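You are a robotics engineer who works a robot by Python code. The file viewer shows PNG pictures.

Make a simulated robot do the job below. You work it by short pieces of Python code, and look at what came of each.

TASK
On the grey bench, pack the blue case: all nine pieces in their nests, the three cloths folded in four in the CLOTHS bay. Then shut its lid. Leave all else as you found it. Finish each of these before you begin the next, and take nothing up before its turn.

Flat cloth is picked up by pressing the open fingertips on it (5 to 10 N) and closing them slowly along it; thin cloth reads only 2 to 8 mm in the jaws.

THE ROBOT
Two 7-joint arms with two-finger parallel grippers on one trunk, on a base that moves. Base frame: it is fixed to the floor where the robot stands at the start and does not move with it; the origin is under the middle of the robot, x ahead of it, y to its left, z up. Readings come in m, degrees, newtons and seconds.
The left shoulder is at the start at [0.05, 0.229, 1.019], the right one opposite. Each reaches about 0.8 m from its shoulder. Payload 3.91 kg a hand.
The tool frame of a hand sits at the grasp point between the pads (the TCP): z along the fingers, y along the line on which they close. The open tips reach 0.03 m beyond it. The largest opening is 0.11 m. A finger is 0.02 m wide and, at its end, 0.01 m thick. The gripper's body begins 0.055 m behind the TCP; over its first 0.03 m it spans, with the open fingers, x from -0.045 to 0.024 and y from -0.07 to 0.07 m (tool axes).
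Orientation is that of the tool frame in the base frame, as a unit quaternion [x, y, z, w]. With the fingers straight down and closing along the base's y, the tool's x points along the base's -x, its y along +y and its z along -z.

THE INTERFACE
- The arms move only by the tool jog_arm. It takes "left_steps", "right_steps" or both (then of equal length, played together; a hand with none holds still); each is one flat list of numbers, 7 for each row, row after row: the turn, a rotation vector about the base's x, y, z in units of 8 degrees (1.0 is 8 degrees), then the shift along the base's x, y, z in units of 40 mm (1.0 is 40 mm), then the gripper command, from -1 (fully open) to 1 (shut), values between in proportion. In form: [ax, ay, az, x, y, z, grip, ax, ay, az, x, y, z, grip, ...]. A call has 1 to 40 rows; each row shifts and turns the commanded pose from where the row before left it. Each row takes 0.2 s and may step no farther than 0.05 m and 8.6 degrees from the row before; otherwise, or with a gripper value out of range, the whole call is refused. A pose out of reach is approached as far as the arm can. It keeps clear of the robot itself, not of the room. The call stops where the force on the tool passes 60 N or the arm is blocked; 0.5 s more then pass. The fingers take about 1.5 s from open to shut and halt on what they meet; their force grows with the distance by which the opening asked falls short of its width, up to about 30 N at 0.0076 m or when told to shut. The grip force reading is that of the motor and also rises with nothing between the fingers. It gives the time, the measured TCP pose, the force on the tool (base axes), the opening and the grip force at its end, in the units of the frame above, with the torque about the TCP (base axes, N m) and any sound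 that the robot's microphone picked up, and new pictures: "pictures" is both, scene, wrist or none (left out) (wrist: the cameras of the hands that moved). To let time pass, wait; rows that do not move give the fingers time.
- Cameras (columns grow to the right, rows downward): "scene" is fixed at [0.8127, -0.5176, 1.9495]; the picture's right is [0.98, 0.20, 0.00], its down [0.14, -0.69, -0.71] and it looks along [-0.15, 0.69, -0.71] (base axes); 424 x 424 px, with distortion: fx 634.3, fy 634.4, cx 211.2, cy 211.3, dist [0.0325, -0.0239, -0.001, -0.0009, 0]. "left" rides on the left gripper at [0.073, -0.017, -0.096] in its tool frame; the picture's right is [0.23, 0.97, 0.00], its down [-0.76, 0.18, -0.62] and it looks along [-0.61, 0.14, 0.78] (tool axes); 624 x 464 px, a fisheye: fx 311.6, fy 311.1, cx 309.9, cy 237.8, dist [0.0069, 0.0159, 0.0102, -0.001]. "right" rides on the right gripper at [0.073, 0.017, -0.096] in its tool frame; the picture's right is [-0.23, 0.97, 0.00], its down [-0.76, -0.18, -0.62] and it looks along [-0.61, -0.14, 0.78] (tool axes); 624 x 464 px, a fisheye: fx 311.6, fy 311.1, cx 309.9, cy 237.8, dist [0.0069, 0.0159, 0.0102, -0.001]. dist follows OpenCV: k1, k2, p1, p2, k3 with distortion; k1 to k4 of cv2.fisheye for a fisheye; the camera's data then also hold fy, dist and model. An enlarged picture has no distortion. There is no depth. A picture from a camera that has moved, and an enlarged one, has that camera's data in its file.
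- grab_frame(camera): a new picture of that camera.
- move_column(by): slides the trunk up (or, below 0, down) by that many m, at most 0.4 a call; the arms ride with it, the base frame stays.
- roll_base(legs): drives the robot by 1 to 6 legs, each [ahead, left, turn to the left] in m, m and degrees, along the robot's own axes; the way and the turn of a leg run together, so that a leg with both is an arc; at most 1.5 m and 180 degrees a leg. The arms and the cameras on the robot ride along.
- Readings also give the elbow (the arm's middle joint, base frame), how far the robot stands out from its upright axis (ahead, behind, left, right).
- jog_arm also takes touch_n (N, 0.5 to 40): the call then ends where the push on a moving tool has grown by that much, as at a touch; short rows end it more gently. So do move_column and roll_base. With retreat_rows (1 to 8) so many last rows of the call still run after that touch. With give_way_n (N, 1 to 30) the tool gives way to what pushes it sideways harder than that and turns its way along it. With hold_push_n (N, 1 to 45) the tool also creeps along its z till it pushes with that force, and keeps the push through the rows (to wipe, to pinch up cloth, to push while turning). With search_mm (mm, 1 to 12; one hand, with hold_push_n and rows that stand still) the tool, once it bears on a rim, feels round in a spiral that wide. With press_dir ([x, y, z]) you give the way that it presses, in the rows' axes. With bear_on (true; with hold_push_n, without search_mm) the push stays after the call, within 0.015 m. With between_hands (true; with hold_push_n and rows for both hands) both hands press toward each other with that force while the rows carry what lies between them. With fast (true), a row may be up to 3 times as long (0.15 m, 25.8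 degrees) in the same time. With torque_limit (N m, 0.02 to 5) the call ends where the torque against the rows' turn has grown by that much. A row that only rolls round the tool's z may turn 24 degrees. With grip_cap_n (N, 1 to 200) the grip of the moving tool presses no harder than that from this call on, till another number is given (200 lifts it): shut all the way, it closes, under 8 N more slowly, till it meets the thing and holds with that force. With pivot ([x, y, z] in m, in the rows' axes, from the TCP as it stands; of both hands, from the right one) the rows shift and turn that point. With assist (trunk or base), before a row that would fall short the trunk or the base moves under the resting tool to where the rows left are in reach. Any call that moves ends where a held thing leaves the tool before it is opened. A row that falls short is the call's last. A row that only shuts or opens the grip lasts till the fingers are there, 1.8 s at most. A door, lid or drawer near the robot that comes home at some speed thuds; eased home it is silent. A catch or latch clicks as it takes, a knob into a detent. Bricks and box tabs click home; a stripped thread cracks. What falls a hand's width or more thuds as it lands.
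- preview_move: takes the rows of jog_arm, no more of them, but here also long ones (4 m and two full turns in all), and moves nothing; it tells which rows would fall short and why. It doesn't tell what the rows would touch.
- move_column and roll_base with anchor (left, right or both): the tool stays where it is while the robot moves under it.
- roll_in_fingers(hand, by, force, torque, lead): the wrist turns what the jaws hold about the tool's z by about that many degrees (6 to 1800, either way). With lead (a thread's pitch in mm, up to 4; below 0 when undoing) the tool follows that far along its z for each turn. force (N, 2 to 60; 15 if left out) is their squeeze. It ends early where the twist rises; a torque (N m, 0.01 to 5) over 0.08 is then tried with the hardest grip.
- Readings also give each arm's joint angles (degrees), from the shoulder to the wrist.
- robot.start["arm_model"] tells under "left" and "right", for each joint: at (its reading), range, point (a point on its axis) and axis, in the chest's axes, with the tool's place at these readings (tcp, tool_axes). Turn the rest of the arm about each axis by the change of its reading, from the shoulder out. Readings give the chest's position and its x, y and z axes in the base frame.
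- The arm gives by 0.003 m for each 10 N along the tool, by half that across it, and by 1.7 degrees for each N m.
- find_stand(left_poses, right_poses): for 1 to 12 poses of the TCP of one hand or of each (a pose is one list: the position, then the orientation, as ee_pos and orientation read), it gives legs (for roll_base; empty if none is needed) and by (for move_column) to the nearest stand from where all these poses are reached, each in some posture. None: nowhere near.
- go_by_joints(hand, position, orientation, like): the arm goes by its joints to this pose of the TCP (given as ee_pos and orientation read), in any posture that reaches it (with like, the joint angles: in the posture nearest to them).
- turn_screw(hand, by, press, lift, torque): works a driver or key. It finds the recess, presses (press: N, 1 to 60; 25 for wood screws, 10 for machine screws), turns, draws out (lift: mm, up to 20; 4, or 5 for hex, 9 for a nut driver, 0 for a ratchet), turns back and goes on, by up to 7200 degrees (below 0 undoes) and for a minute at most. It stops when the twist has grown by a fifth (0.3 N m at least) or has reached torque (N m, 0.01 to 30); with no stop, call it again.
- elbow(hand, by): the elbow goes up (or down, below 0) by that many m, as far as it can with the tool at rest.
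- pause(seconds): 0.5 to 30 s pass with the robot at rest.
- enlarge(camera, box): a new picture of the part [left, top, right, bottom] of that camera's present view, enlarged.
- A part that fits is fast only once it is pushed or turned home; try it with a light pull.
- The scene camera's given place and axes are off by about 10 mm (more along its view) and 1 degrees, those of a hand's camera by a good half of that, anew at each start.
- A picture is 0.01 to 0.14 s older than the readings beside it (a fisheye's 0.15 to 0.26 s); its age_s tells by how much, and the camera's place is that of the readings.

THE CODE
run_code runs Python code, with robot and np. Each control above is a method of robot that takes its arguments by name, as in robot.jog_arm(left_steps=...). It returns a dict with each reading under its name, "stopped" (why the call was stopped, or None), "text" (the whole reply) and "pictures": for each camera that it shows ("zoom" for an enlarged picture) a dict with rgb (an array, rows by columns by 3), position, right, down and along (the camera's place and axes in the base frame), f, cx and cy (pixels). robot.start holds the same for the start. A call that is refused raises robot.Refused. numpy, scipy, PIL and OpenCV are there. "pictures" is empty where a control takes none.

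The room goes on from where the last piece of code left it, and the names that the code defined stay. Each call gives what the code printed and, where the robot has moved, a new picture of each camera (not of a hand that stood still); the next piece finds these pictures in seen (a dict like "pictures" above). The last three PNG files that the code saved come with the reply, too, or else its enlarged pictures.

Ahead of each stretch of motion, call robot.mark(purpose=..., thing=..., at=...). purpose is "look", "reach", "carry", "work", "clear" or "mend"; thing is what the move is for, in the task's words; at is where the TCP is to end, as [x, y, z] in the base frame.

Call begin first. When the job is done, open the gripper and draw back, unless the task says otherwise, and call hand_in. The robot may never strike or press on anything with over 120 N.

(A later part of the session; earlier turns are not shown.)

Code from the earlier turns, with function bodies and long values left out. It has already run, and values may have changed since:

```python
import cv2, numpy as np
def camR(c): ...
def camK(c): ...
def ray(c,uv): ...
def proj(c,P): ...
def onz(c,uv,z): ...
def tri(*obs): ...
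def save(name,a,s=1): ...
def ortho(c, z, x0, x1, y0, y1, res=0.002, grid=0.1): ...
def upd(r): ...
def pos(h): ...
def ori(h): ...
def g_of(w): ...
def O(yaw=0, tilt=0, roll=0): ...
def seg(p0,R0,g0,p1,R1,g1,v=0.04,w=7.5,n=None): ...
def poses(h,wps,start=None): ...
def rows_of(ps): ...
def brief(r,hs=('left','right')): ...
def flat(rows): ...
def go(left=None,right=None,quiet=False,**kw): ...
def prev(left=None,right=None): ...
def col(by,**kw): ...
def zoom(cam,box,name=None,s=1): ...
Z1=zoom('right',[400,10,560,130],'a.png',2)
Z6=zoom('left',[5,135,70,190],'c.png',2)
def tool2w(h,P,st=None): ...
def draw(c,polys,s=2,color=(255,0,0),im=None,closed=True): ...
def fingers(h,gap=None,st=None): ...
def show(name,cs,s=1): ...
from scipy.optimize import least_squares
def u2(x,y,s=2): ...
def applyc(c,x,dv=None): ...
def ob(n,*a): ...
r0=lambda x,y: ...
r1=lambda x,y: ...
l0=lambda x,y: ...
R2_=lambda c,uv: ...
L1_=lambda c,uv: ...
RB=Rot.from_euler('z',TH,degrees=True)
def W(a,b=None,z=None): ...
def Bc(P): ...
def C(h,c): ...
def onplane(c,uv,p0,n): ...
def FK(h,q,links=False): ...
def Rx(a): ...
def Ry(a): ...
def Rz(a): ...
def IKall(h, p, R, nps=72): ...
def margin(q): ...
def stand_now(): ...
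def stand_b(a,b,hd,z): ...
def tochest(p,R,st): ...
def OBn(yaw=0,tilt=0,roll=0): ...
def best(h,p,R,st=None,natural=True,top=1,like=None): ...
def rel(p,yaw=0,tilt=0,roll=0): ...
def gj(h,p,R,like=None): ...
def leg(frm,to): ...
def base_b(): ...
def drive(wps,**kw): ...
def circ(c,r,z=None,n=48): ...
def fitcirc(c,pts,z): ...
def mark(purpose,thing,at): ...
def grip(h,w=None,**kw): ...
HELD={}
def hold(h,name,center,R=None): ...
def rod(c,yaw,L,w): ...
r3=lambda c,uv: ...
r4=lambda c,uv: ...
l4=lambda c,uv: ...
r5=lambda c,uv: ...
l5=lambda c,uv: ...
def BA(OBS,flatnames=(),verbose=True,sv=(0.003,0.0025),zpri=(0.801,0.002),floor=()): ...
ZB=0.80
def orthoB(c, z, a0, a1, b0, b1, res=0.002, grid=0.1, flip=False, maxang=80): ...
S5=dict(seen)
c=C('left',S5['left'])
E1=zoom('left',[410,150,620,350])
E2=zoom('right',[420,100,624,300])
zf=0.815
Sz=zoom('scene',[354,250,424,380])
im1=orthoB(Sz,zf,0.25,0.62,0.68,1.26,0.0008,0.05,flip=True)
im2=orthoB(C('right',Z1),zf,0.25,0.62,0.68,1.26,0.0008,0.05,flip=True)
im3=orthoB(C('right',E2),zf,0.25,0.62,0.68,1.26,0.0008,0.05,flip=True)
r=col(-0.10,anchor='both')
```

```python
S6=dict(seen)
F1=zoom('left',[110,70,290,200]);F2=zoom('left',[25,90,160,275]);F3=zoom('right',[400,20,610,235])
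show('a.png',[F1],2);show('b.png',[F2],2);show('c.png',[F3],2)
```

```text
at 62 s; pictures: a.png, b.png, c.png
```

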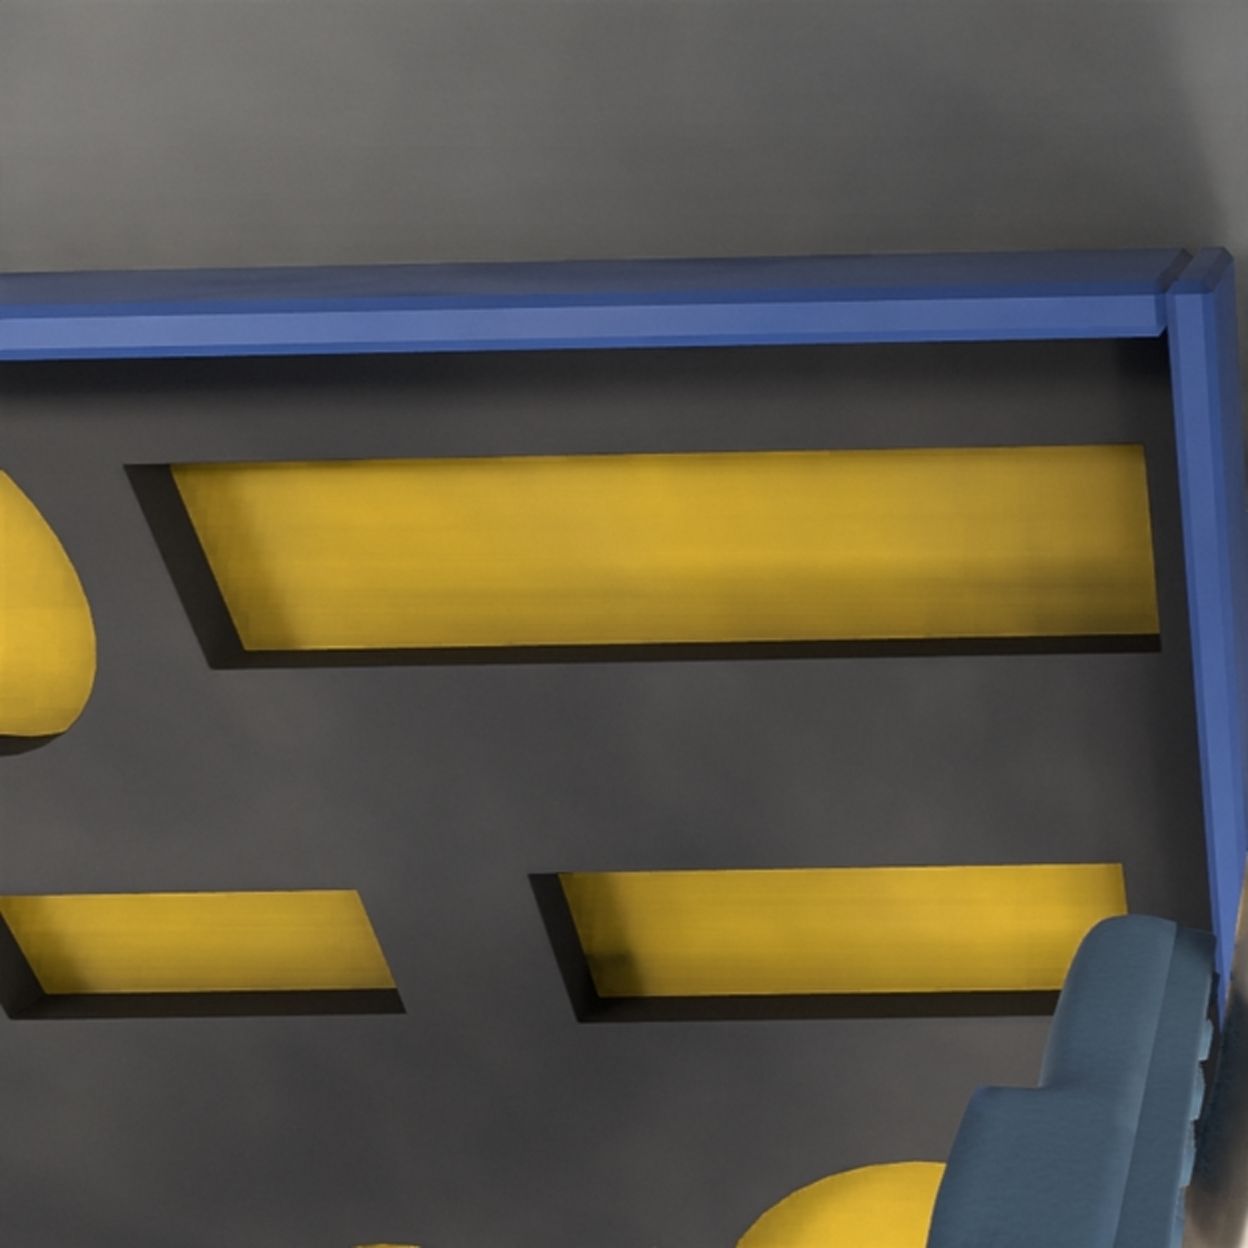

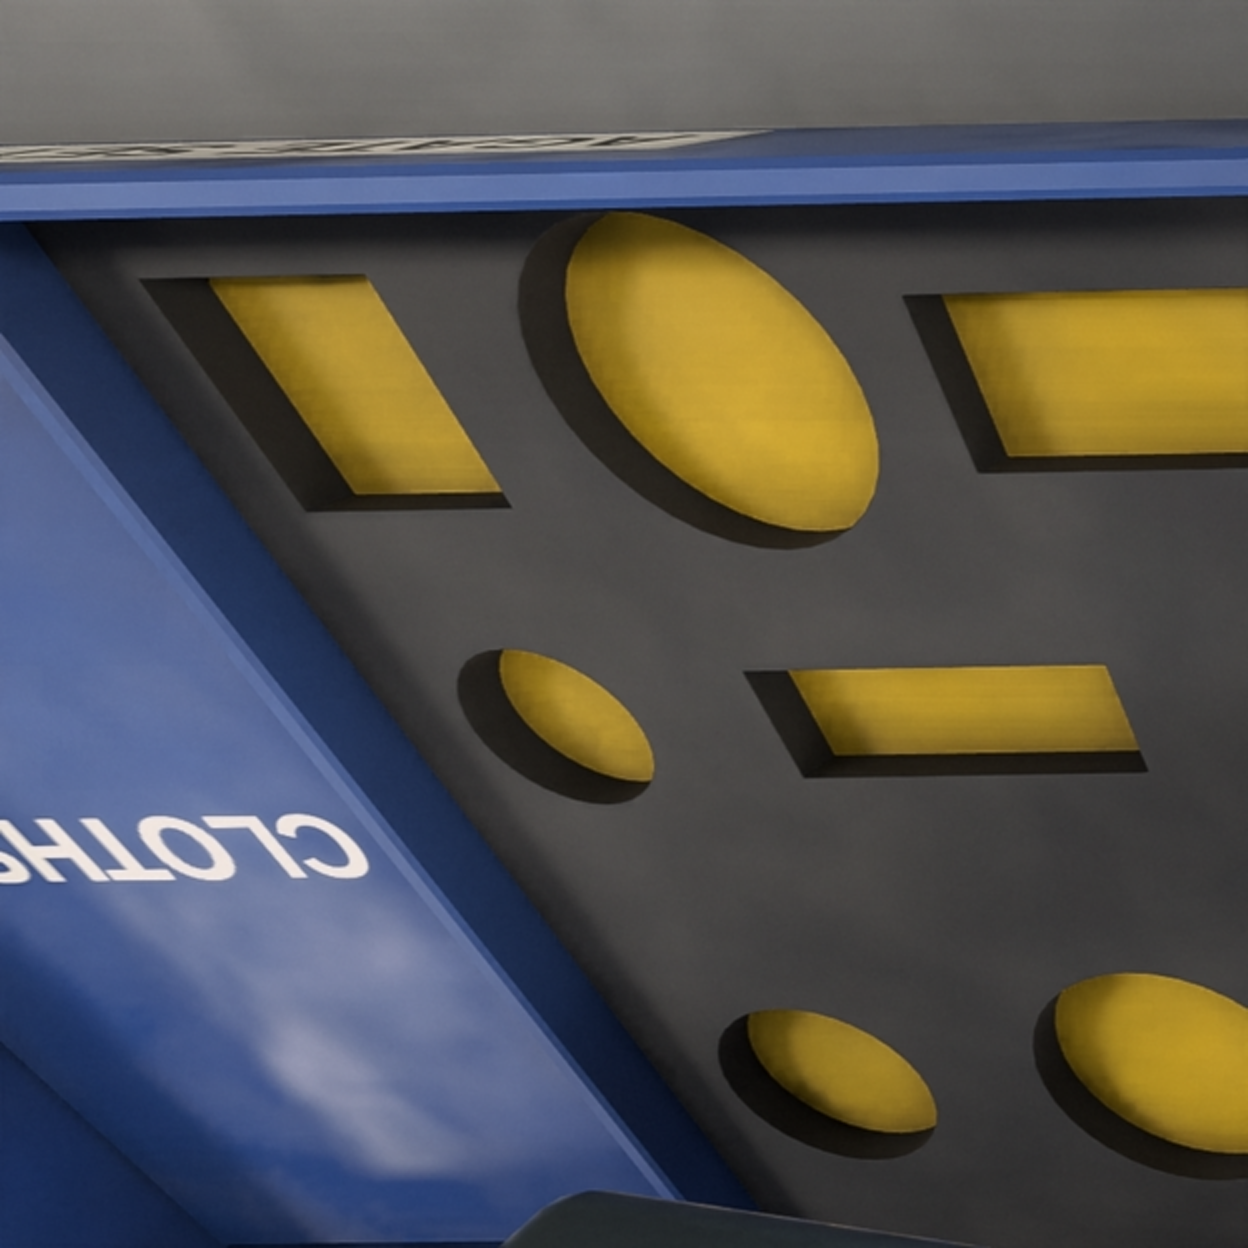

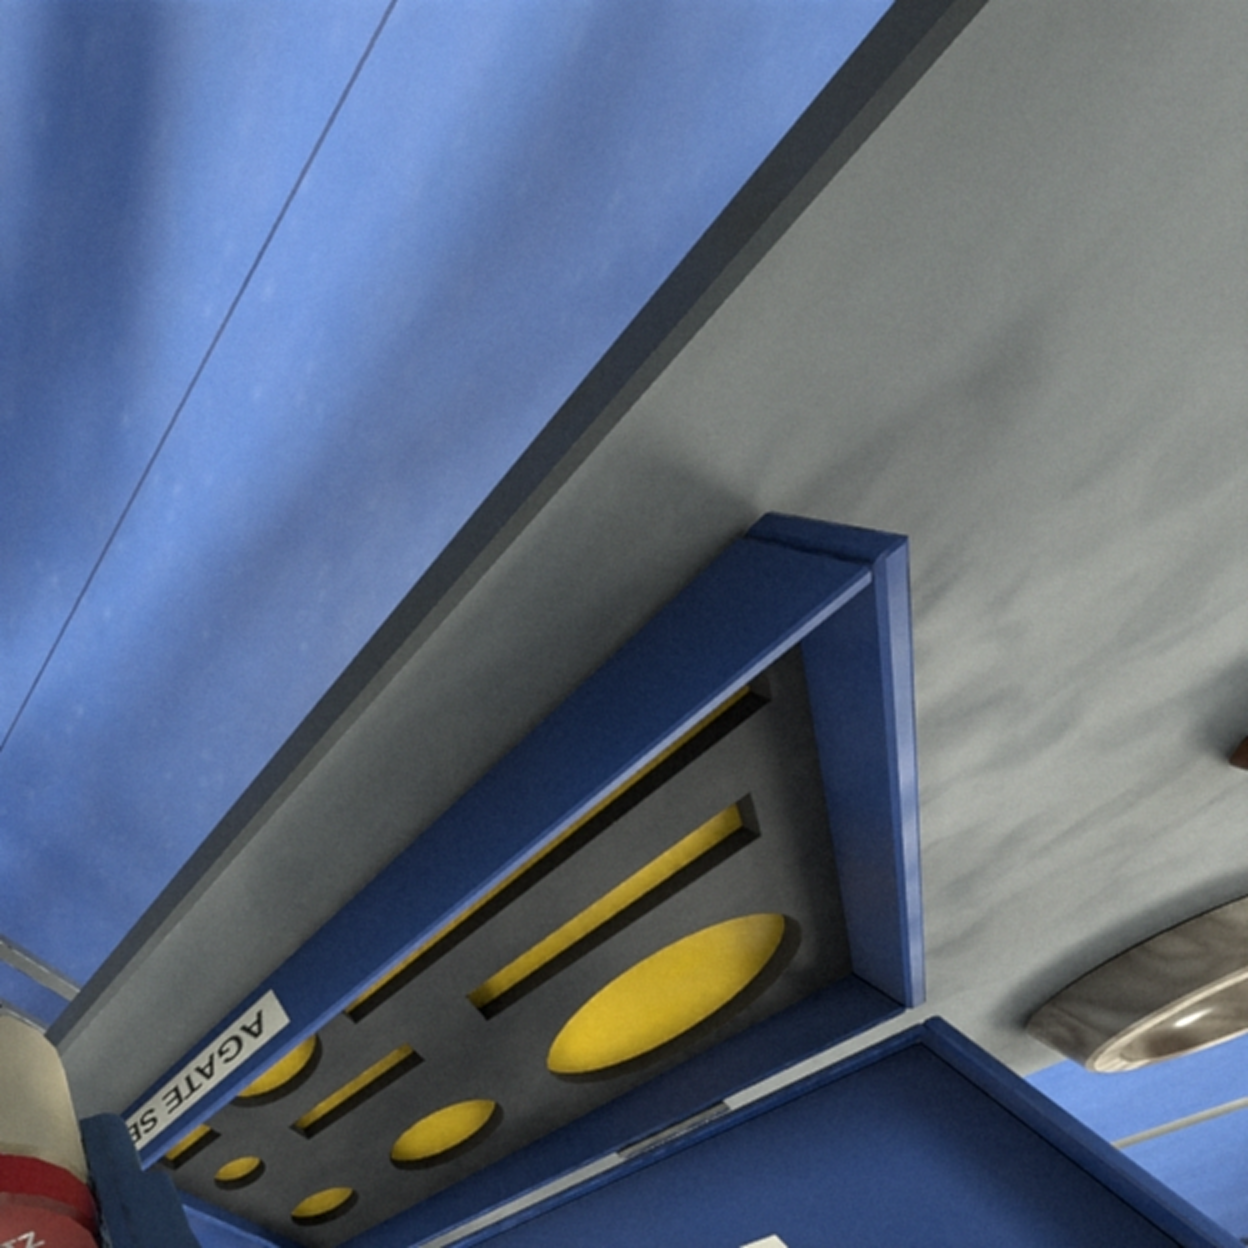

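```python
f1,f2,f3=C('left',F1),C('left',F2),C('right',F3)
for n,a,b in[('pest 1',(f1,u2(1121,864)),(f3,u2(750,794))),('pest2',(f1,u2(528,874)),(f3,u2(466,997))),('pest3',(f1,u2(578,1023)),(f3,u2(487,1020))),('brush',(f1,u2(1162,652)),(f3,u2(770,700))),('brush2',(f1,u2(211,669)),(f3,u2(356,1022))),('sq',(f2,u2(306,512)),(f3,u2(174,1167))),('sp',(f2,u2(1148,772)),(f3,u2(425,1060))),('wall',(f1,u2(1163,315)),(f3,u2(872,572)))]:
    x,e=tri(a,b);print(n,Bc(x),e)
zf=0.819
print('brush',Bc(onz(f1,[u2(*p) for p in[(123,464),(1143,445),(1162,652),(211,669)]],zf)))
print('pestle',Bc(onz(f1,[u2(*p) for p in[(528,874),(1121,864),(578,1023)]],zf)))
print('spestle',Bc(onz(f2,[u2(*p) for p in[(743,672),(1106,665),(1148,772),(805,778)]],zf)))
print('square',Bc(onz(f2,[u2(*p) for p in[(139,279),(366,274),(511,508),(306,512)]],zf)))
print('sieve',fitcirc(f2,[u2(*p) for p in[(519,300),(540,235),(620,211),(720,242),(820,335),(878,450),(852,526),(780,549),(680,520),(570,425)]],zf))
print('brown',fitcirc(f2,[u2(*p) for p in[(458,688),(475,657),(515,650),(580,673),(635,720),(655,768),(640,795),(600,804),(530,780),(478,735)]],zf))
print('jar',fitcirc(f2,[u2(*p) for p in[(719,1052),(745,1016),(790,1009),(860,1028),(920,1072),(938,1115),(915,1150),(870,1160),(790,1140),(735,1095)]],zf))
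for dz in(0.008,0.01,0.012): print(dz,Bc(onz(f1,[u2(245,650),u2(598,997)],zf-dz)))
```

```text
pest 1 [0.4599 0.7549 0.7999] [0.0006, 0.0006]
pest2 [0.46   0.8643 0.8018] [0.0023, 0.0023]
pest3 [0.4282 0.8646 0.7997] [0.0031, 0.0031]
brush [0.4981 0.7446 0.7993] [0.0003, 0.0003]
brush2 [0.4983 0.9058 0.8027] [0.0032, 0.0032]
sq [0.4917 1.0431 0.802 ] [0.0053, 0.0053]
sp [0.4311 0.8974 0.8009] [0.0032, 0.0032]
wall [0.5525 0.7371 0.8334] [0.0, 0.0]
brush [[0.5316 0.8981 0.819 ]
 [0.5339 0.743  0.819 ]
 [0.5037 0.7424 0.819 ]
 [0.5012 0.8979 0.819 ]]
pestle [[0.4659 0.8572 0.819 ]
 [0.4677 0.7523 0.819 ]
 [0.4364 0.8571 0.819 ]]
spestle [[0.4614 0.964  0.819 ]
 [0.4629 0.8885 0.819 ]
 [0.4384 0.8888 0.819 ]
 [0.4369 0.9637 0.819 ]]
square [[0.5343 1.0304 0.819 ]
 [0.535  0.9901 0.819 ]
 [0.4948 0.9906 0.819 ]
 [0.4941 1.0306 0.819 ]]
sieve (array([0.5156, 0.942 ]), np.float64(0.0287), np.float64(0.0004))
brown (array([0.4483, 1.0104]), np.float64(0.0179), np.float64(0.0001))
jar (array([0.3484, 1.0028]), np.float64(0.0255), np.float64(0.0006))
0.008 [[0.5019 0.8965 0.811 ]
 [0.4376 0.856  0.811 ]]
0.01 [[0.5013 0.8978 0.809 ]
 [0.4365 0.857  0.809 ]]
0.012 [[0.5007 0.8991 0.807 ]
 [0.4355 0.8581 0.807 ]]
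at 62 s; pictures: none, as the robot has not moved
```

```python
def vert(c,P,uv):
    # height on the vertical through P that is seen at uv
    d=ray(c,uv)[0];p=np.array(c['position']);t=((P-p)[:2]@d[:2])/(d[:2]@d[:2]);X=p+t*d
    return X[2],np.linalg.norm((X-P)[:2])
Pb=onz(f3,u2(768,513),ZB);zt=vert(f3,Pb,u2(905,535));print('wall top',zt,Bc(Pb))
Pt=onz(f3,u2(906,1006),zt[0]);print('foam',vert(f3,Pt,u2(853,976)),Bc(Pt))
e2=C('right',E2)
def rectfit(c,pts,z):
    P=Bc(onz(c,pts,z)); e=P[1]-P[0]; return P.mean(0).round(4),np.linalg.norm(P[1]-P[0]).round(4),np.linalg.norm(P[2]-P[1]).round(4),np.degrees(np.arctan2(e[1],e[0])).round(1)
# in-hand check of the pestle
G1=zoom('left',[235,75,400,305]);
hp=HELD['left']; ctr=pos('left')+ori('left').apply(hp['off'])
yaw=np.degrees(np.arctan2(*(RB.inv().apply(ori('left').apply([-1,0,0])))[[1,0]]));print('yaw',yaw)
save('a.png',draw(C('left',G1),[W(rod(Bc(ctr),yaw,0.10,0.026))],2))
```

```text
wall top (np.float64(0.8447291132081218), np.float64(0.0003921365218765452)) [0.5671 0.7377 0.8   ]
foam (np.float64(0.8170285010355656), np.float64(0.0012453462217138103)) [0.3094 0.7433 0.8447]
yaw 166.61850380403556
at 62 s; pictures: a.png
```

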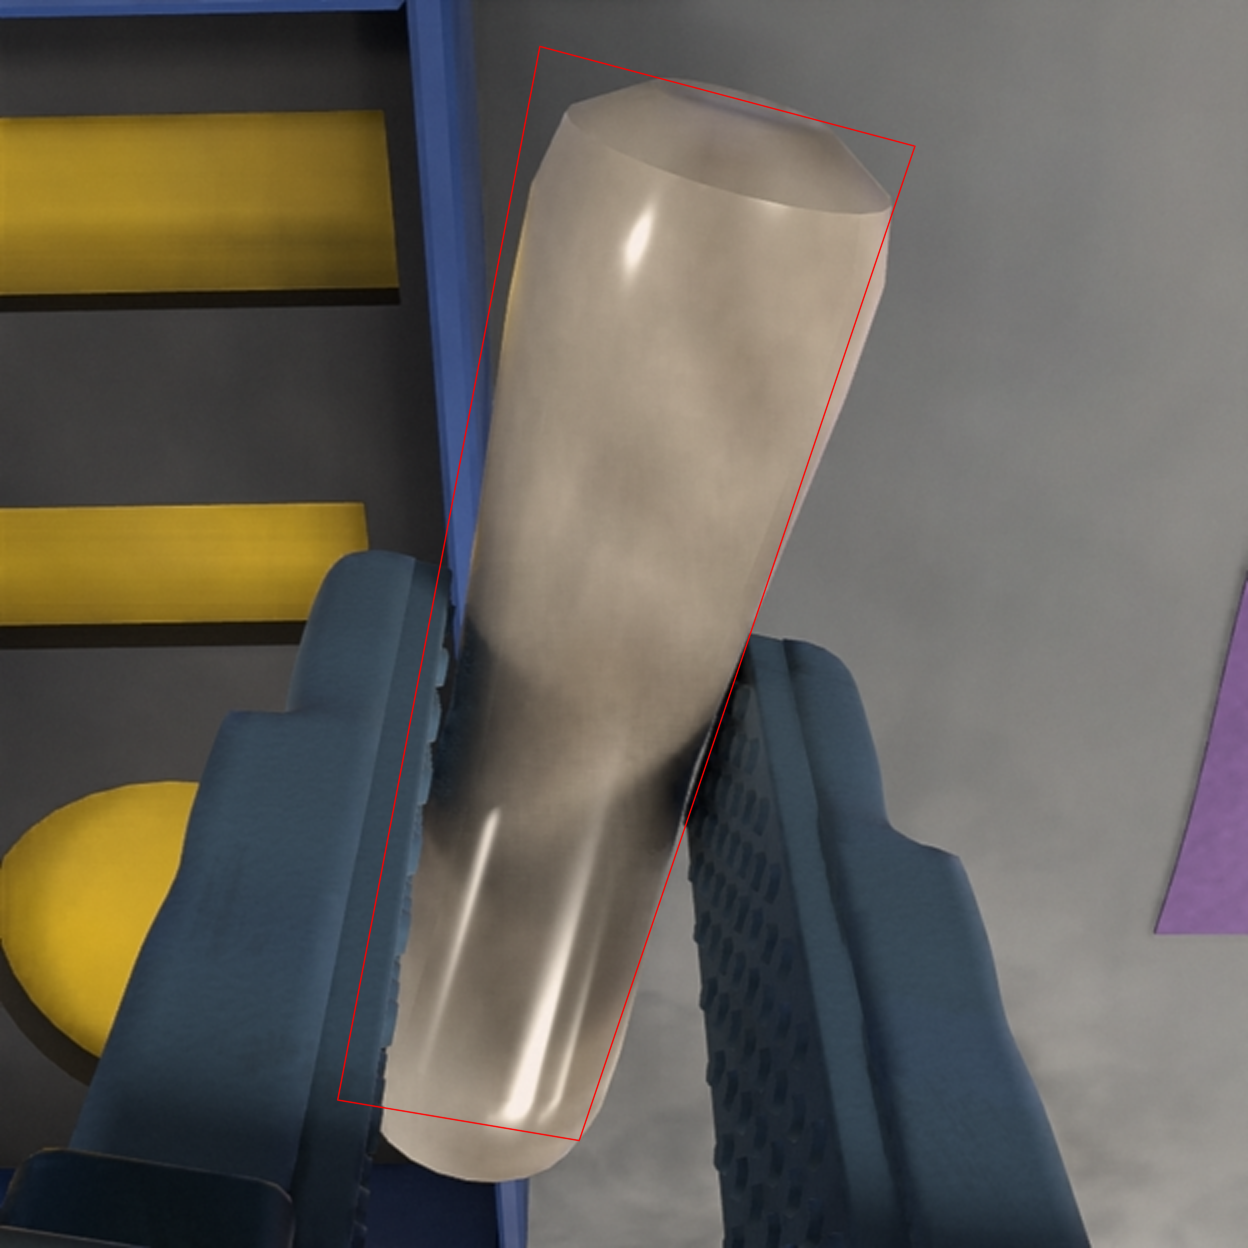

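```python
from scipy import ndimage as ndi
def yellow_pts(c,step=2):
    im=c['rgb'].astype(np.float32); im=cv2.GaussianBlur(im,(0,0),0.7)
    y=np.minimum(im[...,0],im[...,1]*1.25)-im[...,2]
    m=((y>42)&(im[...,2]<0.5*im[...,0])&(im[...,1]>0.68*im[...,0])).astype(np.uint8)
    m=cv2.morphologyEx(m,cv2.MORPH_OPEN,np.ones((2,2),np.uint8)) if False else m
    cs,_=cv2.findContours(m,cv2.RETR_EXTERNAL,cv2.CHAIN_APPROX_NONE); out=[]
    gy,gx=np.gradient(cv2.GaussianBlur(y,(0,0),1.0))
    for k in cs:
        if cv2.contourArea(k)<40: continue
        p=k[::step,0,:].astype(float); H,Wd=m.shape
        p=p[(p[:,0]>3)&(p[:,1]>3)&(p[:,0]<Wd-4)&(p[:,1]<H-4)]
        if len(p)==0: continue
        g=np.stack([gx[p[:,1].astype(int),p[:,0].astype(int)],gy[p[:,1].astype(int),p[:,0].astype(int)]],1);g/=np.linalg.norm(g,axis=1)[:,None]+1e-9
        ts=np.linspace(-3,3,25);S=ndi.map_coordinates(y,[p[:,1,None]+g[:,1,None]*ts,p[:,0,None]+g[:,0,None]*ts],order=1,mode='nearest')
        fr=((S-S[:,:1])/np.maximum(S[:,-1:]-S[:,:1],1)).clip(0,1); t=3-fr.mean(1)*6
        out.append(p+g*t[:,None])
    return np.vstack(out)
NEST={'mortar':['c',-0.102,0.0,0.0515],'smortar':['c',-0.102,0.112,0.034],'jar':['c',-0.102,0.199,0.025],
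'pestle':['r',0,0,0.015,0.0525],'spestle':['r',0,0.122,0.0122,0.0376],'brown':['c',0,0.206,0.018],
'brush':['r',0.066,0.015,0.015,0.0776],'sieve':['c',0.066,0.137,0.0287],'green':['r',0.066,0.205,0.02,0.02]}
NDEP=0.010
def sdn(n,Q):
    if n[0]=='c': return np.hypot(Q[:,0]-n[1],Q[:,1]-n[2])-n[3]
    return np.maximum(np.abs(Q[:,0]-n[1])-n[3],np.abs(Q[:,1]-n[2])-n[4])
def case_sd(x,o,d,nest=None,dep=None,names=None):
    nest=nest or NEST; dep=dep or NDEP
    Rm=Rz(np.radians(x[3]))[:2,:2]; Qs=[]
    for z in(x[2],x[2]-dep):
        P=o+d*((z-o[:,2])/d[:,2])[:,None]; Qs.append((P[:,:2]-x[:2])@Rm)
    S=np.array([np.maximum(sdn(n,Qs[0]),sdn(n,Qs[1])) for k,n in nest.items() if names is None or k in names])
    return S.min(0)
def rays_b(cs,step=2):
    O_=[];D_=[]
    for c in cs:
        d=RB.inv().apply(ray(c,yellow_pts(c,step))); d=d[d[:,2]<-0.15]; D_.append(d);O_.append(np.tile(Bc(c['position']),(len(d),1)))
    return np.vstack(O_),np.vstack(D_)
def outline(n,x,dz=0):
    if n[0]=='c': Q=circ([n[1],n[2],0],n[3])
    else: Q=np.array([[n[1]+i*n[3],n[2]+j*n[4],0] for i,j in((1,1),(1,-1),(-1,-1),(-1,1))])
    return W(Q@Rz(np.radians(x[3])).T+[x[0],x[1],x[2]+dz])
def nestc(k,x): n=NEST[k]; return Rz(np.radians(x[3]))@np.array([n[1],n[2],0])+[x[0],x[1],x[2]]
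F4=zoom('left',[75,170,245,280])
o,d=rays_b([f1,f2,C('left',F4),C('left',S6['left'])])
keys=list(NEST)
def unp(v):
    N={};i=2
    for k in keys:
        m=len(NEST[k])-1; N[k]=[NEST[k][0]]+list(v[i:i+m]); i+=m
    return N
v0=np.r_[1.0,0.010,np.concatenate([NEST[k][1:] for k in keys])]
for fs in(0.002,0.0005):
    s=least_squares(lambda v:np.r_[case_sd(np.array([0.4525,0.8047,0.82,v[0]]),o,d,unp(v),v[1]),(v-v0)[2:]*0.01],v0,loss='cauchy',f_scale=fs,x_scale=np.r_[1,np.full(len(v0)-1,0.002)]); v0=s.x
print(v0[:2],np.median(np.abs(s.fun)))
for k,n in unp(v0).items(): print(k,np.round(n[1:],4))
```

```text
[0.9733 0.0094] 7.588058865646164e-05
mortar [-0.0987 -0.0051  0.0521]
smortar [-0.0987  0.1089  0.0337]
jar [-0.0991  0.198   0.0243]
pestle [ 0.0004 -0.0007  0.0145  0.052 ]
spestle [0.0003 0.1204 0.012  0.0371]
brown [0.0002 0.2042 0.0173]
brush [0.0658 0.014  0.015  0.0771]
sieve [0.0658 0.1348 0.0284]
green [0.0658 0.2031 0.0197 0.0196]
at 62 s; pictures: 074_zoom.png
```

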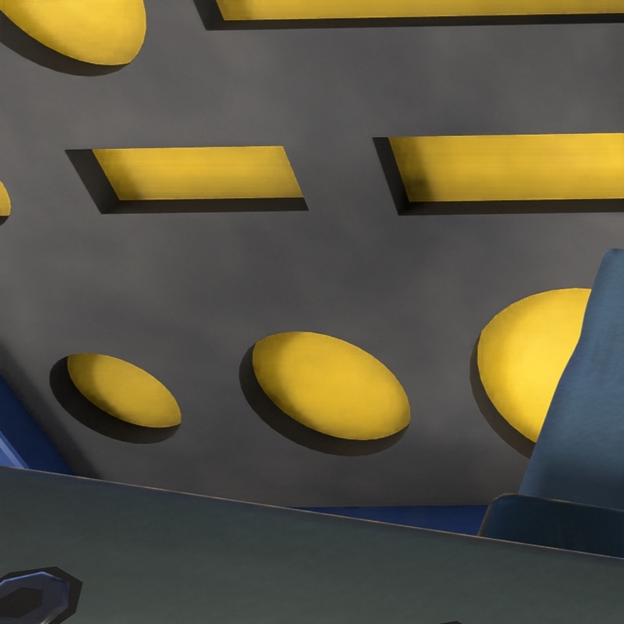

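```python
NEST=unp(v0); NDEP=v0[1]; XC={'left':np.array([0.4525,0.8047,0.82,v0[0]])}; XC['right']=XC['left'].copy()
def regcase(h,cs,fixz=None,x0=None,names=None):
    o,d=rays_b([C(h,c) for c in cs]); x=np.array(XC[h] if x0 is None else x0,float)
    if fixz is not None: x[2]=fixz
    keep=np.abs(case_sd(x,o,d,names=names))<0.02; o,d=o[keep],d[keep]
    for fs in(0.004,0.001,0.0003):
        z0_=x[2]
        s=least_squares(lambda v:np.r_[case_sd(v,o,d,names=names)],x,loss='cauchy',f_scale=fs,x_scale=[.002,.002,.002,1]) if fixz is None else None
        if s is None:
            s=least_squares(lambda v:case_sd(np.array([v[0],v[1],fixz,v[2]]),o,d,names=names),x[[0,1,3]],loss='cauchy',f_scale=fs,x_scale=[.002,.002,1]); x=np.array([s.x[0],s.x[1],fixz,s.x[2]])
        else: x=s.x
    print('case',h,x,'n',len(o),'inl',np.mean(np.abs(s.fun)<0.0005).round(2),'med',np.median(np.abs(s.fun)).round(5))
    return x
def snap(h): return robot.grab_frame(camera=h)['pictures'][h]
def drawcase(h,c,x,s=2): return draw(C(h,c),[outline(n,x) for n in NEST.values()],s)
def tcp_for(h,R,Pb): return W(Pb)-R.apply(HELD[h]['off'])
HELD['left']['off']=np.array([0.0003,0,0.0245])
x=XC['left']; Rp=OBn(90+x[3]); n=nestc('pestle',x)
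pt=tcp_for('left',Rp,n+[0,0,0.0125-NDEP])
mark('carry','large pestle',pt)
go(left=[dict(p=pt+[0,0,0.07],R=Rp),dict(p=pt+[0,0,0.03],v=0.02)])
c=snap('left');H1=zoom('left',[150,30,450,330])
x=regcase('left',[c,H1]);save('a.png',drawcase('left',c,x))
```

```text
t 65.0 stopped: None
  left p [1.1151, 0.2436, 0.8766] q [-0.649, 0.76, 0.0, -0.001] F [0.1, 0.3, -0.8] T [-0.04, 0.02, 0.01] gap 0.0245 gf 22.7 
     j [71.9, 33.8, -82.0, 95.3, 74.9, -89.3, 15.0] elb [1.0111, -0.0379, 1.0761]
  | left joints allow a turn about the tool's z of: [190.0, -160.0]
  | stops so far: 1
case left [0.4554 0.8053 0.8187 0.3477] n 2011 inl 0.66 med 0.00025
at 65 s; pictures: scene, left, a.png
```

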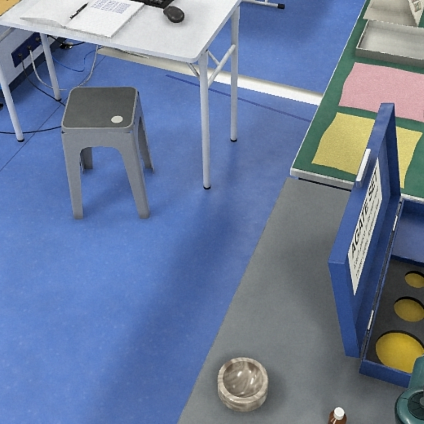

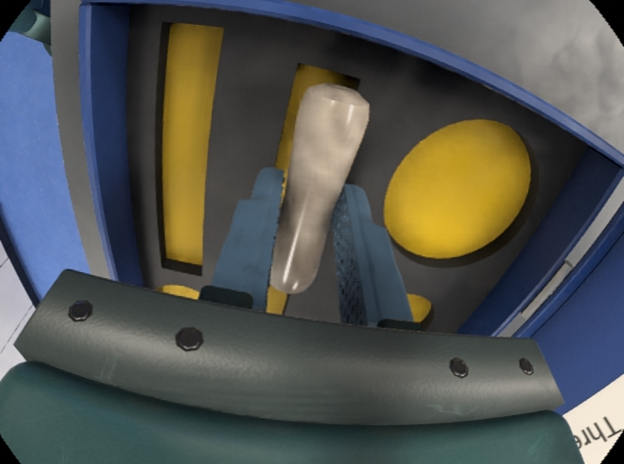

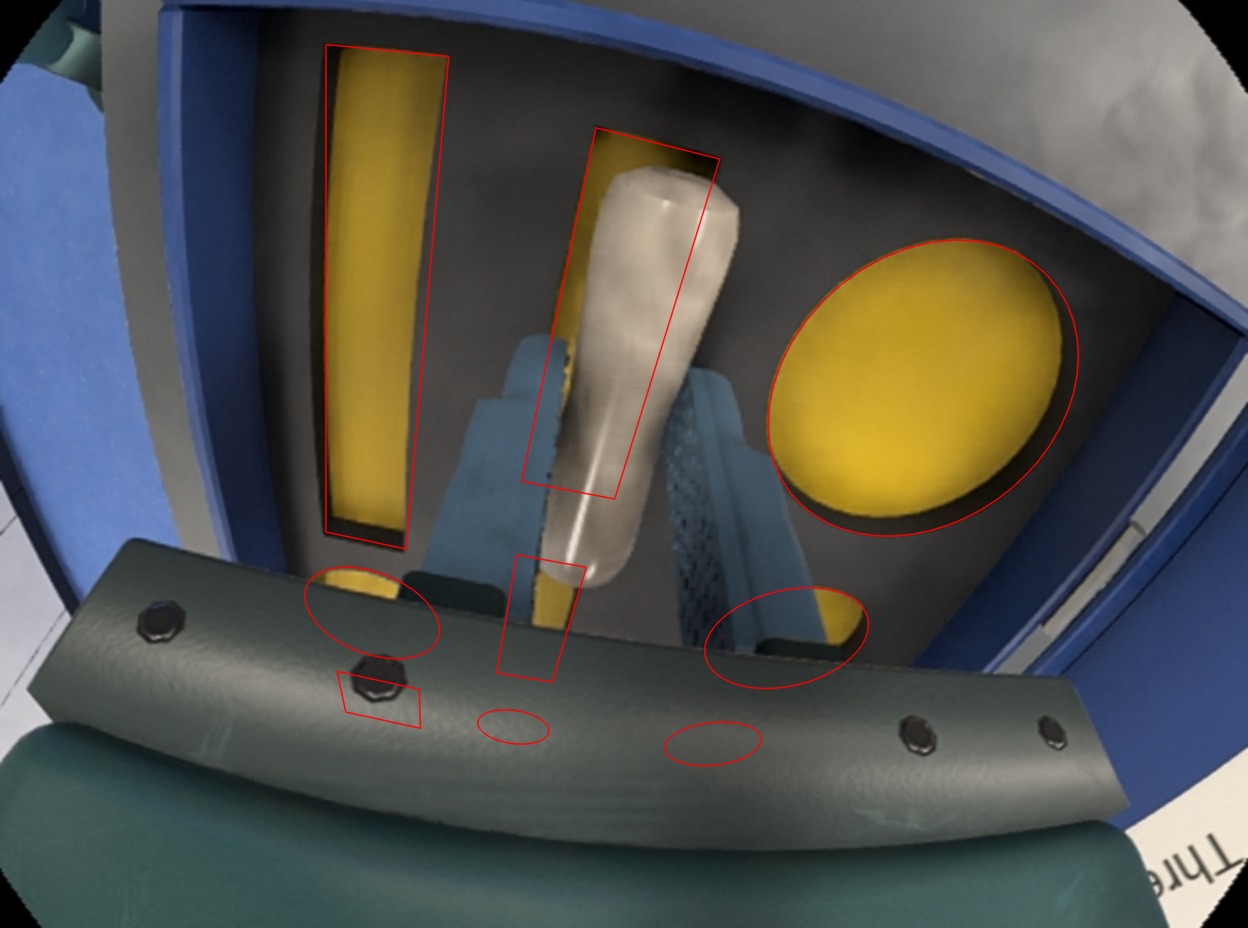

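```python
XC['left']=x; Rp=OBn(90+x[3]); n=nestc('pestle',x)
pt=tcp_for('left',Rp,n+[0,0,0.0125-NDEP+0.003]); print(pt)
mark('carry','large pestle',pt)
r=go(left=[dict(p=pt+[0,0,0.014],R=Rp,v=0.02),dict(p=pt,v=0.007)],touch_n=3)
H2=zoom('left',[215,50,415,320],'a.png')
```

```text
[1.1185 0.2432 0.8493]
t 66.8 stopped: stopped in row 3 (left hand): the force on the tool changed by as much as was asked; the commanded pose now lies on the row's line, as far along as the tool got
  left p [1.1184, 0.2429, 0.8533] q [-0.649, 0.76, 0.0, -0.001] F [0.7, -0.5, 1.0] T [0.01, 0.09, 0.01] gap 0.0245 gf 22.9 
     j [69.6, 33.2, -83.0, 94.3, 72.6, -87.2, 15.0] elb [1.015, -0.0378, 1.065]
  | left joints allow a turn about the tool's z of: [190.0, -170.0]
  | stops so far: 1
  | stopped in row 3 (left hand): the force on the tool changed by as much as was asked; the commanded pose now lies on the row's line, as far along as the tool got
at 67 s; pictures: scene, left, a.png
```

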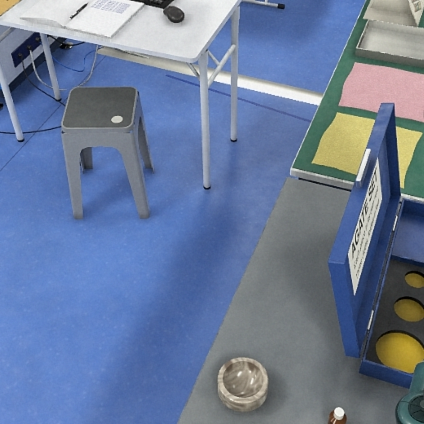

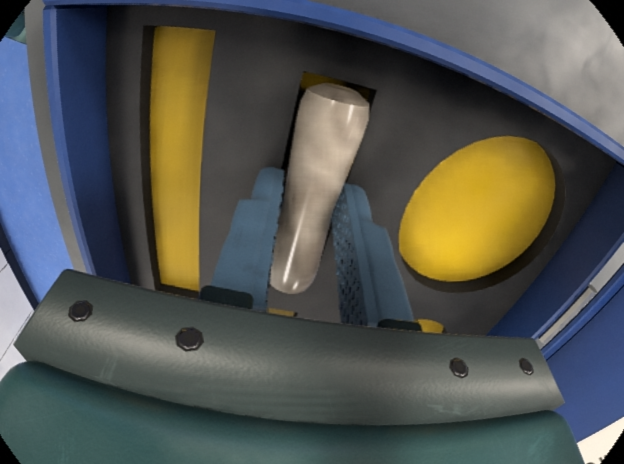

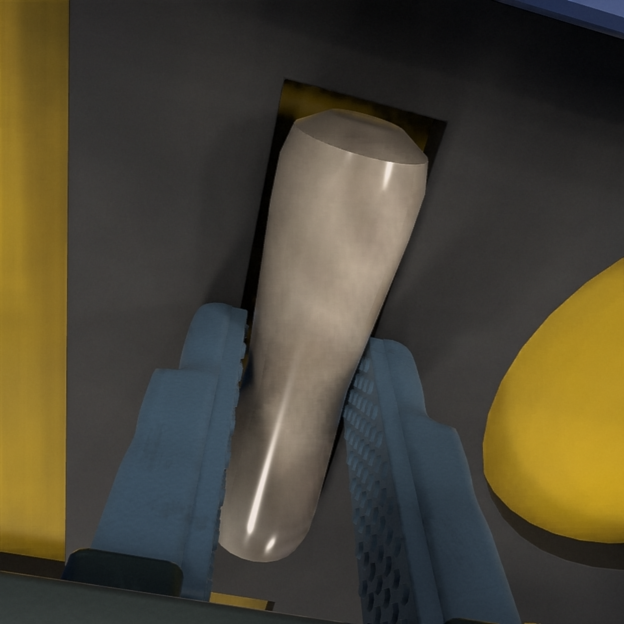

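```python
c2=snap('left');H3=zoom('left',[380,120,570,310]);H4=zoom('left',[120,15,260,300])
x2=regcase('left',[c2,H3,H4],names=['brush','mortar']); x1=regcase('left',[c,H1],names=['brush','mortar'])
z1=C('left',c)['position'][2];z2=C('left',c2)['position'][2]
s=(z1-z2)/((z1-x1[2])-(z2-x2[2]));print('scale',s,'foam',z2-s*(z2-x2[2]))
print('slot in tool',ori('left').inv().apply(W(nestc('pestle',x2))-pos('left')))
H5=zoom('left',[255,245,335,325]);H6=zoom('left',[290,55,385,130])
show('a.png',[drawcase('left',H5,x2,1),drawcase('left',H6,x2,1)])
```

```text
case left [0.4552 0.8054 0.8186 0.8329] n 1720 inl 0.85 med 0.00013
case left [0.4555 0.8053 0.8183 0.3238] n 1231 inl 0.9 med 0.00012
scale 0.9886057512881901 foam 0.8200250109286696
slot in tool [-0.0002  0.      0.0347]
at 67 s; pictures: a.png
```

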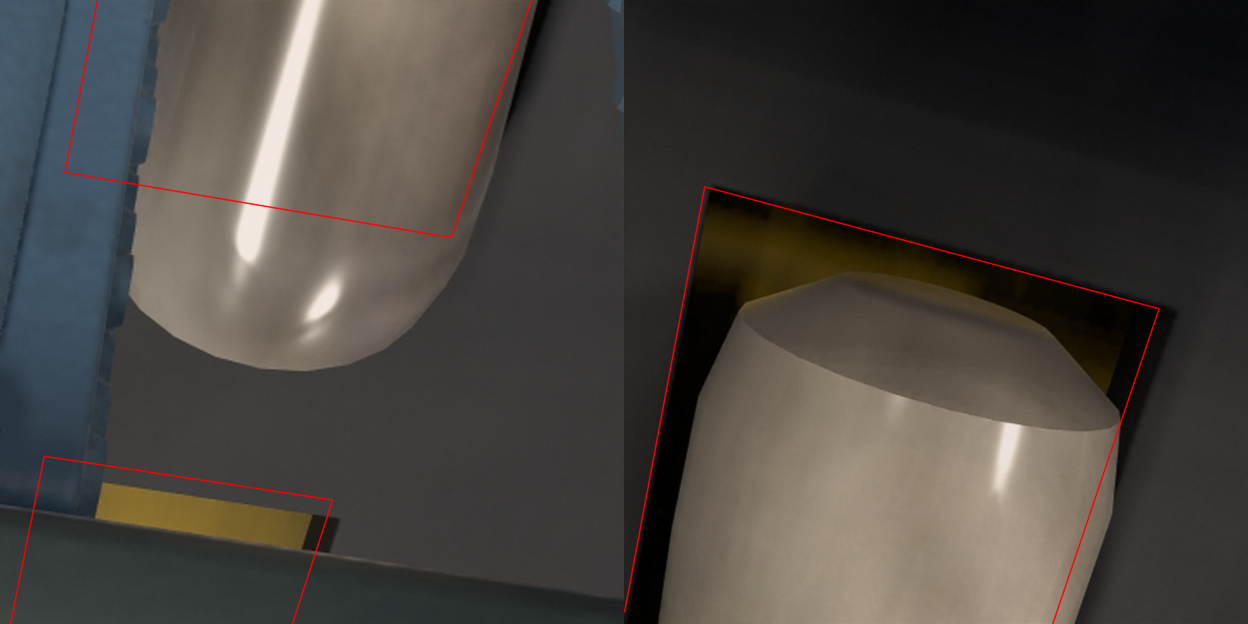

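```python
mark('clear','large pestle',pos('left')+[0,0,0.06])
r=go(left=[dict(d=[0,0,0.0007],w=0.04,n=1),dict(n=2),dict(d=[0,0,0.06],v=0.03)])
H7=zoom('left',[215,20,385,220],'a.png')
x3=regcase('left',[snap('left')])
```

```text
t 68.5 stopped: None
  left p [1.1186, 0.2426, 0.9142] q [-0.649, 0.76, 0.001, -0.002] F [0.2, 0.1, 0.3] T [-0.01, 0.04, 0.01] gap 0.0405 gf 0.2 
     j [74.5, 34.0, -79.1, 97.6, 77.4, -93.9, 16.4] elb [1.008, -0.0369, 1.0889]
  | left joints allow a turn about the tool's z of: [190.0, -160.0]
  | stops so far: 1
case left [0.4554 0.8051 0.8207 0.9209] n 506 inl 0.82 med 0.0002
at 69 s; pictures: scene, left, a.png
```

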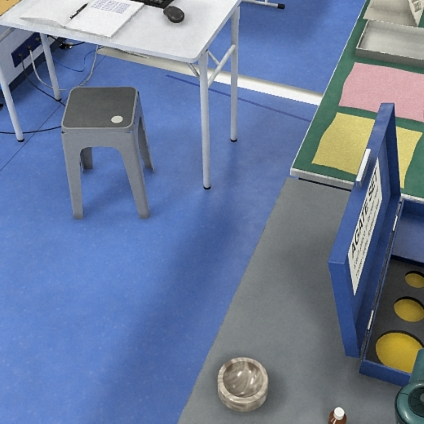

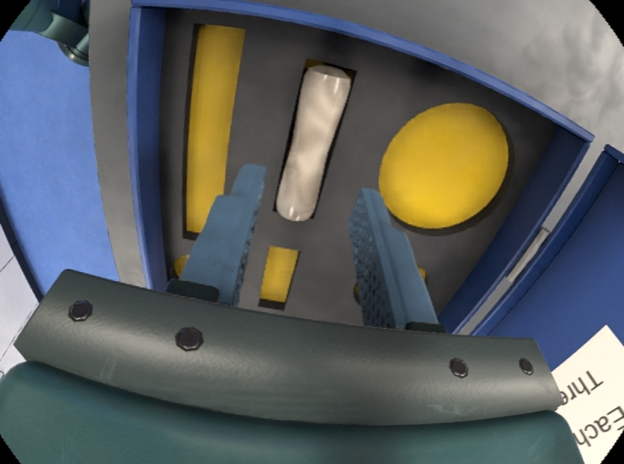

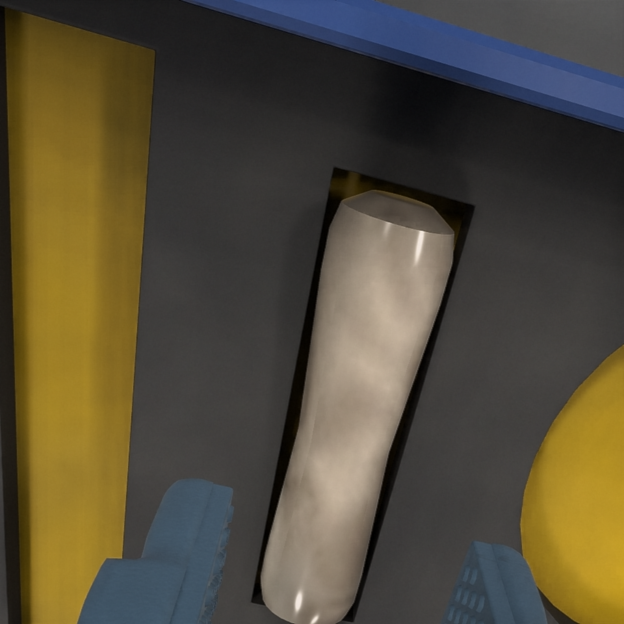

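```python
XC['left']=np.array([0.4554,0.8052,0.8205,0.8])
S7=seen['left']
# walls in the left camera's frame
zt=0.8205+0.028
print('front-left corner',Bc(onz(f1,u2(1232,292),zt)),'inner',Bc(onz(f1,u2(1165,335),zt)))
print('divider foot',Bc(onz(f2,[u2(25,225),u2(762,1215)],0.82)),'back foot',Bc(onz(C('left',F4),[(295,509),(485,505)],0.82)))
for z in(0.838,0.843,0.848): print('divider top',z,Bc(onz(f2,[u2(0,335),u2(684,1198)],z)))
def mg(h,p,R,st=None):
    b=best(h,W(*p),R,st); return None if b is None else b[0][0]
s0,hd=stand_now()
for zc in(1.04,1.08,1.12,1.16):
    st=(np.array([s0[0],s0[1],zc]),hd); print('trunk',zc)
    print('  jar',[(y,mg('right',(0.36,1.0,z),OBn(y,18),st)) for y in(135,150,165) for z in(0.855,0.92)])
    for n,p,ys,ts in[('sieve',(0.061,0.166,0.835),(205,),(25,35)),('brush',(0.11,0.404,0.835),(180,),(0,15)),('mortar',(0.085,0.605,0.845),(165,),(0,15,25)),('brown',(0.275,0.595,0.85),(150,),(0,)),('smortar',(0.29,0.34,0.84),(180,),(0,)),('green',(0.33,0.246,0.84),(180,225),(0,15)),
       ('n_mortar',(0.357,0.80,0.855),(135,90),(0,15)),('n_smortar',(0.357,0.913,0.85),(135,),(0,15)),('n_brown',(0.455,1.01,0.86),(110,),(0,15)),('n_brush',(0.52,0.82,0.85),(90,),(0,15)),('n_sieve',(0.52,0.94,0.85),(90,),(0,25)),('n_sq',(0.52,1.01,0.85),(90,135),(0,15))]:
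        print('  ',n,[(y,t,mg('left',p,OBn(y,t),st)) for y in ys for t in ts])
```

```text
front-left corner [0.5568 0.7265 0.8485] inner [0.5521 0.7354 0.8485]
divider foot [[0.5428 1.0421 0.82  ]
 [0.3032 1.0436 0.82  ]] back foot [[0.2821 0.9512 0.82  ]
 [0.2853 0.8611 0.82  ]]
divider top 0.838 [[0.5295 1.0379 0.838 ]
 [0.3279 1.038  0.838 ]]
divider top 0.843 [[0.5306 1.0314 0.843 ]
 [0.333  1.0314 0.843 ]]
divider top 0.848 [[0.5317 1.0249 0.848 ]
 [0.3381 1.0249 0.848 ]]
trunk 1.04
  jar [(135, None), (135, None), (150, None), (150, None), (165, None), (165, None)]
   sieve [(205, 25, 10), (205, 35, 36)]
   brush [(180, 0, 35), (180, 15, 41)]
   mortar [(165, 0, None), (165, 15, 37), (165, 25, 49)]
   brown [(150, 0, 32)]
   smortar [(180, 0, 36)]
   green [(180, 0, 41), (180, 15, 31), (225, 0, 41), (225, 15, 30)]
   n_mortar [(135, 0, 35), (135, 15, 41), (90, 0, 35), (90, 15, 44)]
   n_smortar [(135, 0, 33), (135, 15, 43)]
   n_brown [(110, 0, None), (110, 15, 25)]
   n_brush [(90, 0, 38), (90, 15, 31)]
   n_sieve [(90, 0, 29), (90, 25, 44)]
   n_sq [(90, 0, 11), (90, 15, 25), (135, 0, 11), (135, 15, 20)]
trunk 1.08
  jar [(135, None), (135, None), (150, None), (150, None), (165, None), (165, None)]
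   sieve [(205, 25, None), (205, 35, 33)]
   brush [(180, 0, 33), (180, 15, 49)]
   mortar [(165, 0, None), (165, 15, 36), (165, 25, 51)]
   brown [(150, 0, 36)]
   smortar [(180, 0, 36)]
   green [(180, 0, 42), (180, 15, 32), (225, 0, 42), (225, 15, 31)]
   n_mortar [(135, 0, 37), (135, 15, 44), (90, 0, 37), (90, 15, 47)]
   n_smortar [(135, 0, 33), (135, 15, 43)]
   n_brown [(110, 0, None), (110, 15, 24)]
   n_brush [(90, 0, 38), (90, 15, 32)]
   n_sieve [(90, 0, 29), (90, 25, 44)]
   n_sq [(90, 0, 10), (90, 15, 24), (135, 0, 10), (135, 15, 19)]
trunk 1.12
  jar [(135, None), (135, None), (150, None), (150, None), (165, None), (165, None)]
   sieve [(205, 25, None), (205, 35, 27)]
   brush [(180, 0, 30), (180, 15, 53)]
   mortar [(165, 0, None), (165, 15, 33), (165, 25, 48)]
   brown [(150, 0, 40)]
   smortar [(180, 0, 35)]
   green [(180, 0, 40), (180, 15, 34), (225, 0, 40), (225, 15, 33)]
   n_mortar [(135, 0, 40), (135, 15, 45), (90, 0, 40), (90, 15, 50)]
   n_smortar [(135, 0, 33), (135, 15, 43)]
   n_brown [(110, 0, None), (110, 15, 24)]
   n_brush [(90, 0, 39), (90, 15, 33)]
   n_sieve [(90, 0, 28), (90, 25, 43)]
   n_sq [(90, 0, 9), (90, 15, 23), (135, 0, 9), (135, 15, 19)]
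trunk 1.16
  jar [(135, None), (135, None), (150, None), (150, None), (165, None), (165, None)]
   sieve [(205, 25, None), (205, 35, 18)]
   brush [(180, 0, 24), (180, 15, 51)]
   mortar [(165, 0, None), (165, 15, 28), (165, 25, 44)]
   brown [(150, 0, 43)]
   smortar [(180, 0, 35)]
   green [(180, 0, 37), (180, 15, 35), (225, 0, 37), (225, 15, 35)]
   n_mortar [(135, 0, 41), (135, 15, 47), (90, 0, 41), (90, 15, 51)]
   n_smortar [(135, 0, 30), (135, 15, 42)]
   n_brown [(110, 0, None), (110, 15, 22)]
   n_brush [(90, 0, 41), (90, 15, 36)]
   n_sieve [(90, 0, 27), (90, 25, 42)]
   n_sq [(90, 0, 6), (90, 15, 22), (135, 0, 6), (135, 15, 17)]
at 69 s; pictures: none, as the robot has not moved
```

```python
ZB=0.803
def tcp_grasp(c,h_tip,h_mid,yaw,tilt):
    # c: centre of the piece's base (bench frame); lowest finger corner h_tip over it; finger's middle line crosses its axis at height h_mid
    t=np.radians(tilt); z=h_tip+0.03*np.cos(t)+0.01*np.sin(t); back=(z-h_mid)*np.tan(t)
    u=np.array([np.cos(np.radians(yaw)),np.sin(np.radians(yaw)),0])
    return W(np.array(c,float)-u*back+[0,0,z])
Rm=OBn(165,15); pm=tcp_grasp([0.085,0.605,ZB],0.014,0.026,165,15)
mark('reach','large mortar',pm)
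hov=pm-0.06*Rm.apply([0,0,1])
L=[dict(p=W(0.43,0.64,0.98),R=OBn(135,5),w=0.11),dict(p=W(0.33,0.58,0.985),R=OBn(155,10)),dict(p=hov+[0,0,0.07],R=Rm)]
prev(L)
go(left=L)
r=col(-0.07);brief(r)
I1=zoom('left',[190,20,420,250],'a.png',2)
```

```text
15 rows: every row is in reach
t 72.0 stopped: None
  left p [0.7382, 0.0997, 0.9767] q [0.968, -0.215, -0.127, -0.028] F [0.4, 0.1, 0.6] T [-0.01, 0.04, 0.0] gap 0.1098 gf 0.1 
     j [79.6, 55.6, -69.0, 56.4, 71.4, -83.6, 27.3] elb [0.9801, -0.146, 1.1281]
  | left joints allow a turn about the tool's z of: [200.0, -140.0]
  | stops so far: 1
column None [1.5029, -0.0547, 1.0864] [-0.307, 0.196]
t 73.4 stopped: None
  left p [0.7377, 0.1, 0.9077] q [0.967, -0.216, -0.129, -0.029] F [0.4, 0.4, 0.7] T [-0.06, 0.03, 0.01] gap 0.1098 gf 0.0 
     j [80.0, 55.7, -70.0, 56.5, 71.8, -83.2, 27.4] elb [0.9801, -0.1459, 1.06]
  right p [1.4171, 0.3313, 0.9314] q [0.882, -0.444, -0.142, -0.072] F [0.1, 0.1, -1.5] T [0.01, 0.03, 0.0] gap 0.0458 gf 14.1 
     j [75.7, 48.9, -68.9, 136.9, 72.3, -102.0, 82.1] elb [1.708, 0.4249, 1.0399]
  | stops so far: 1
at 73 s; pictures: scene, right, left, a.png
```

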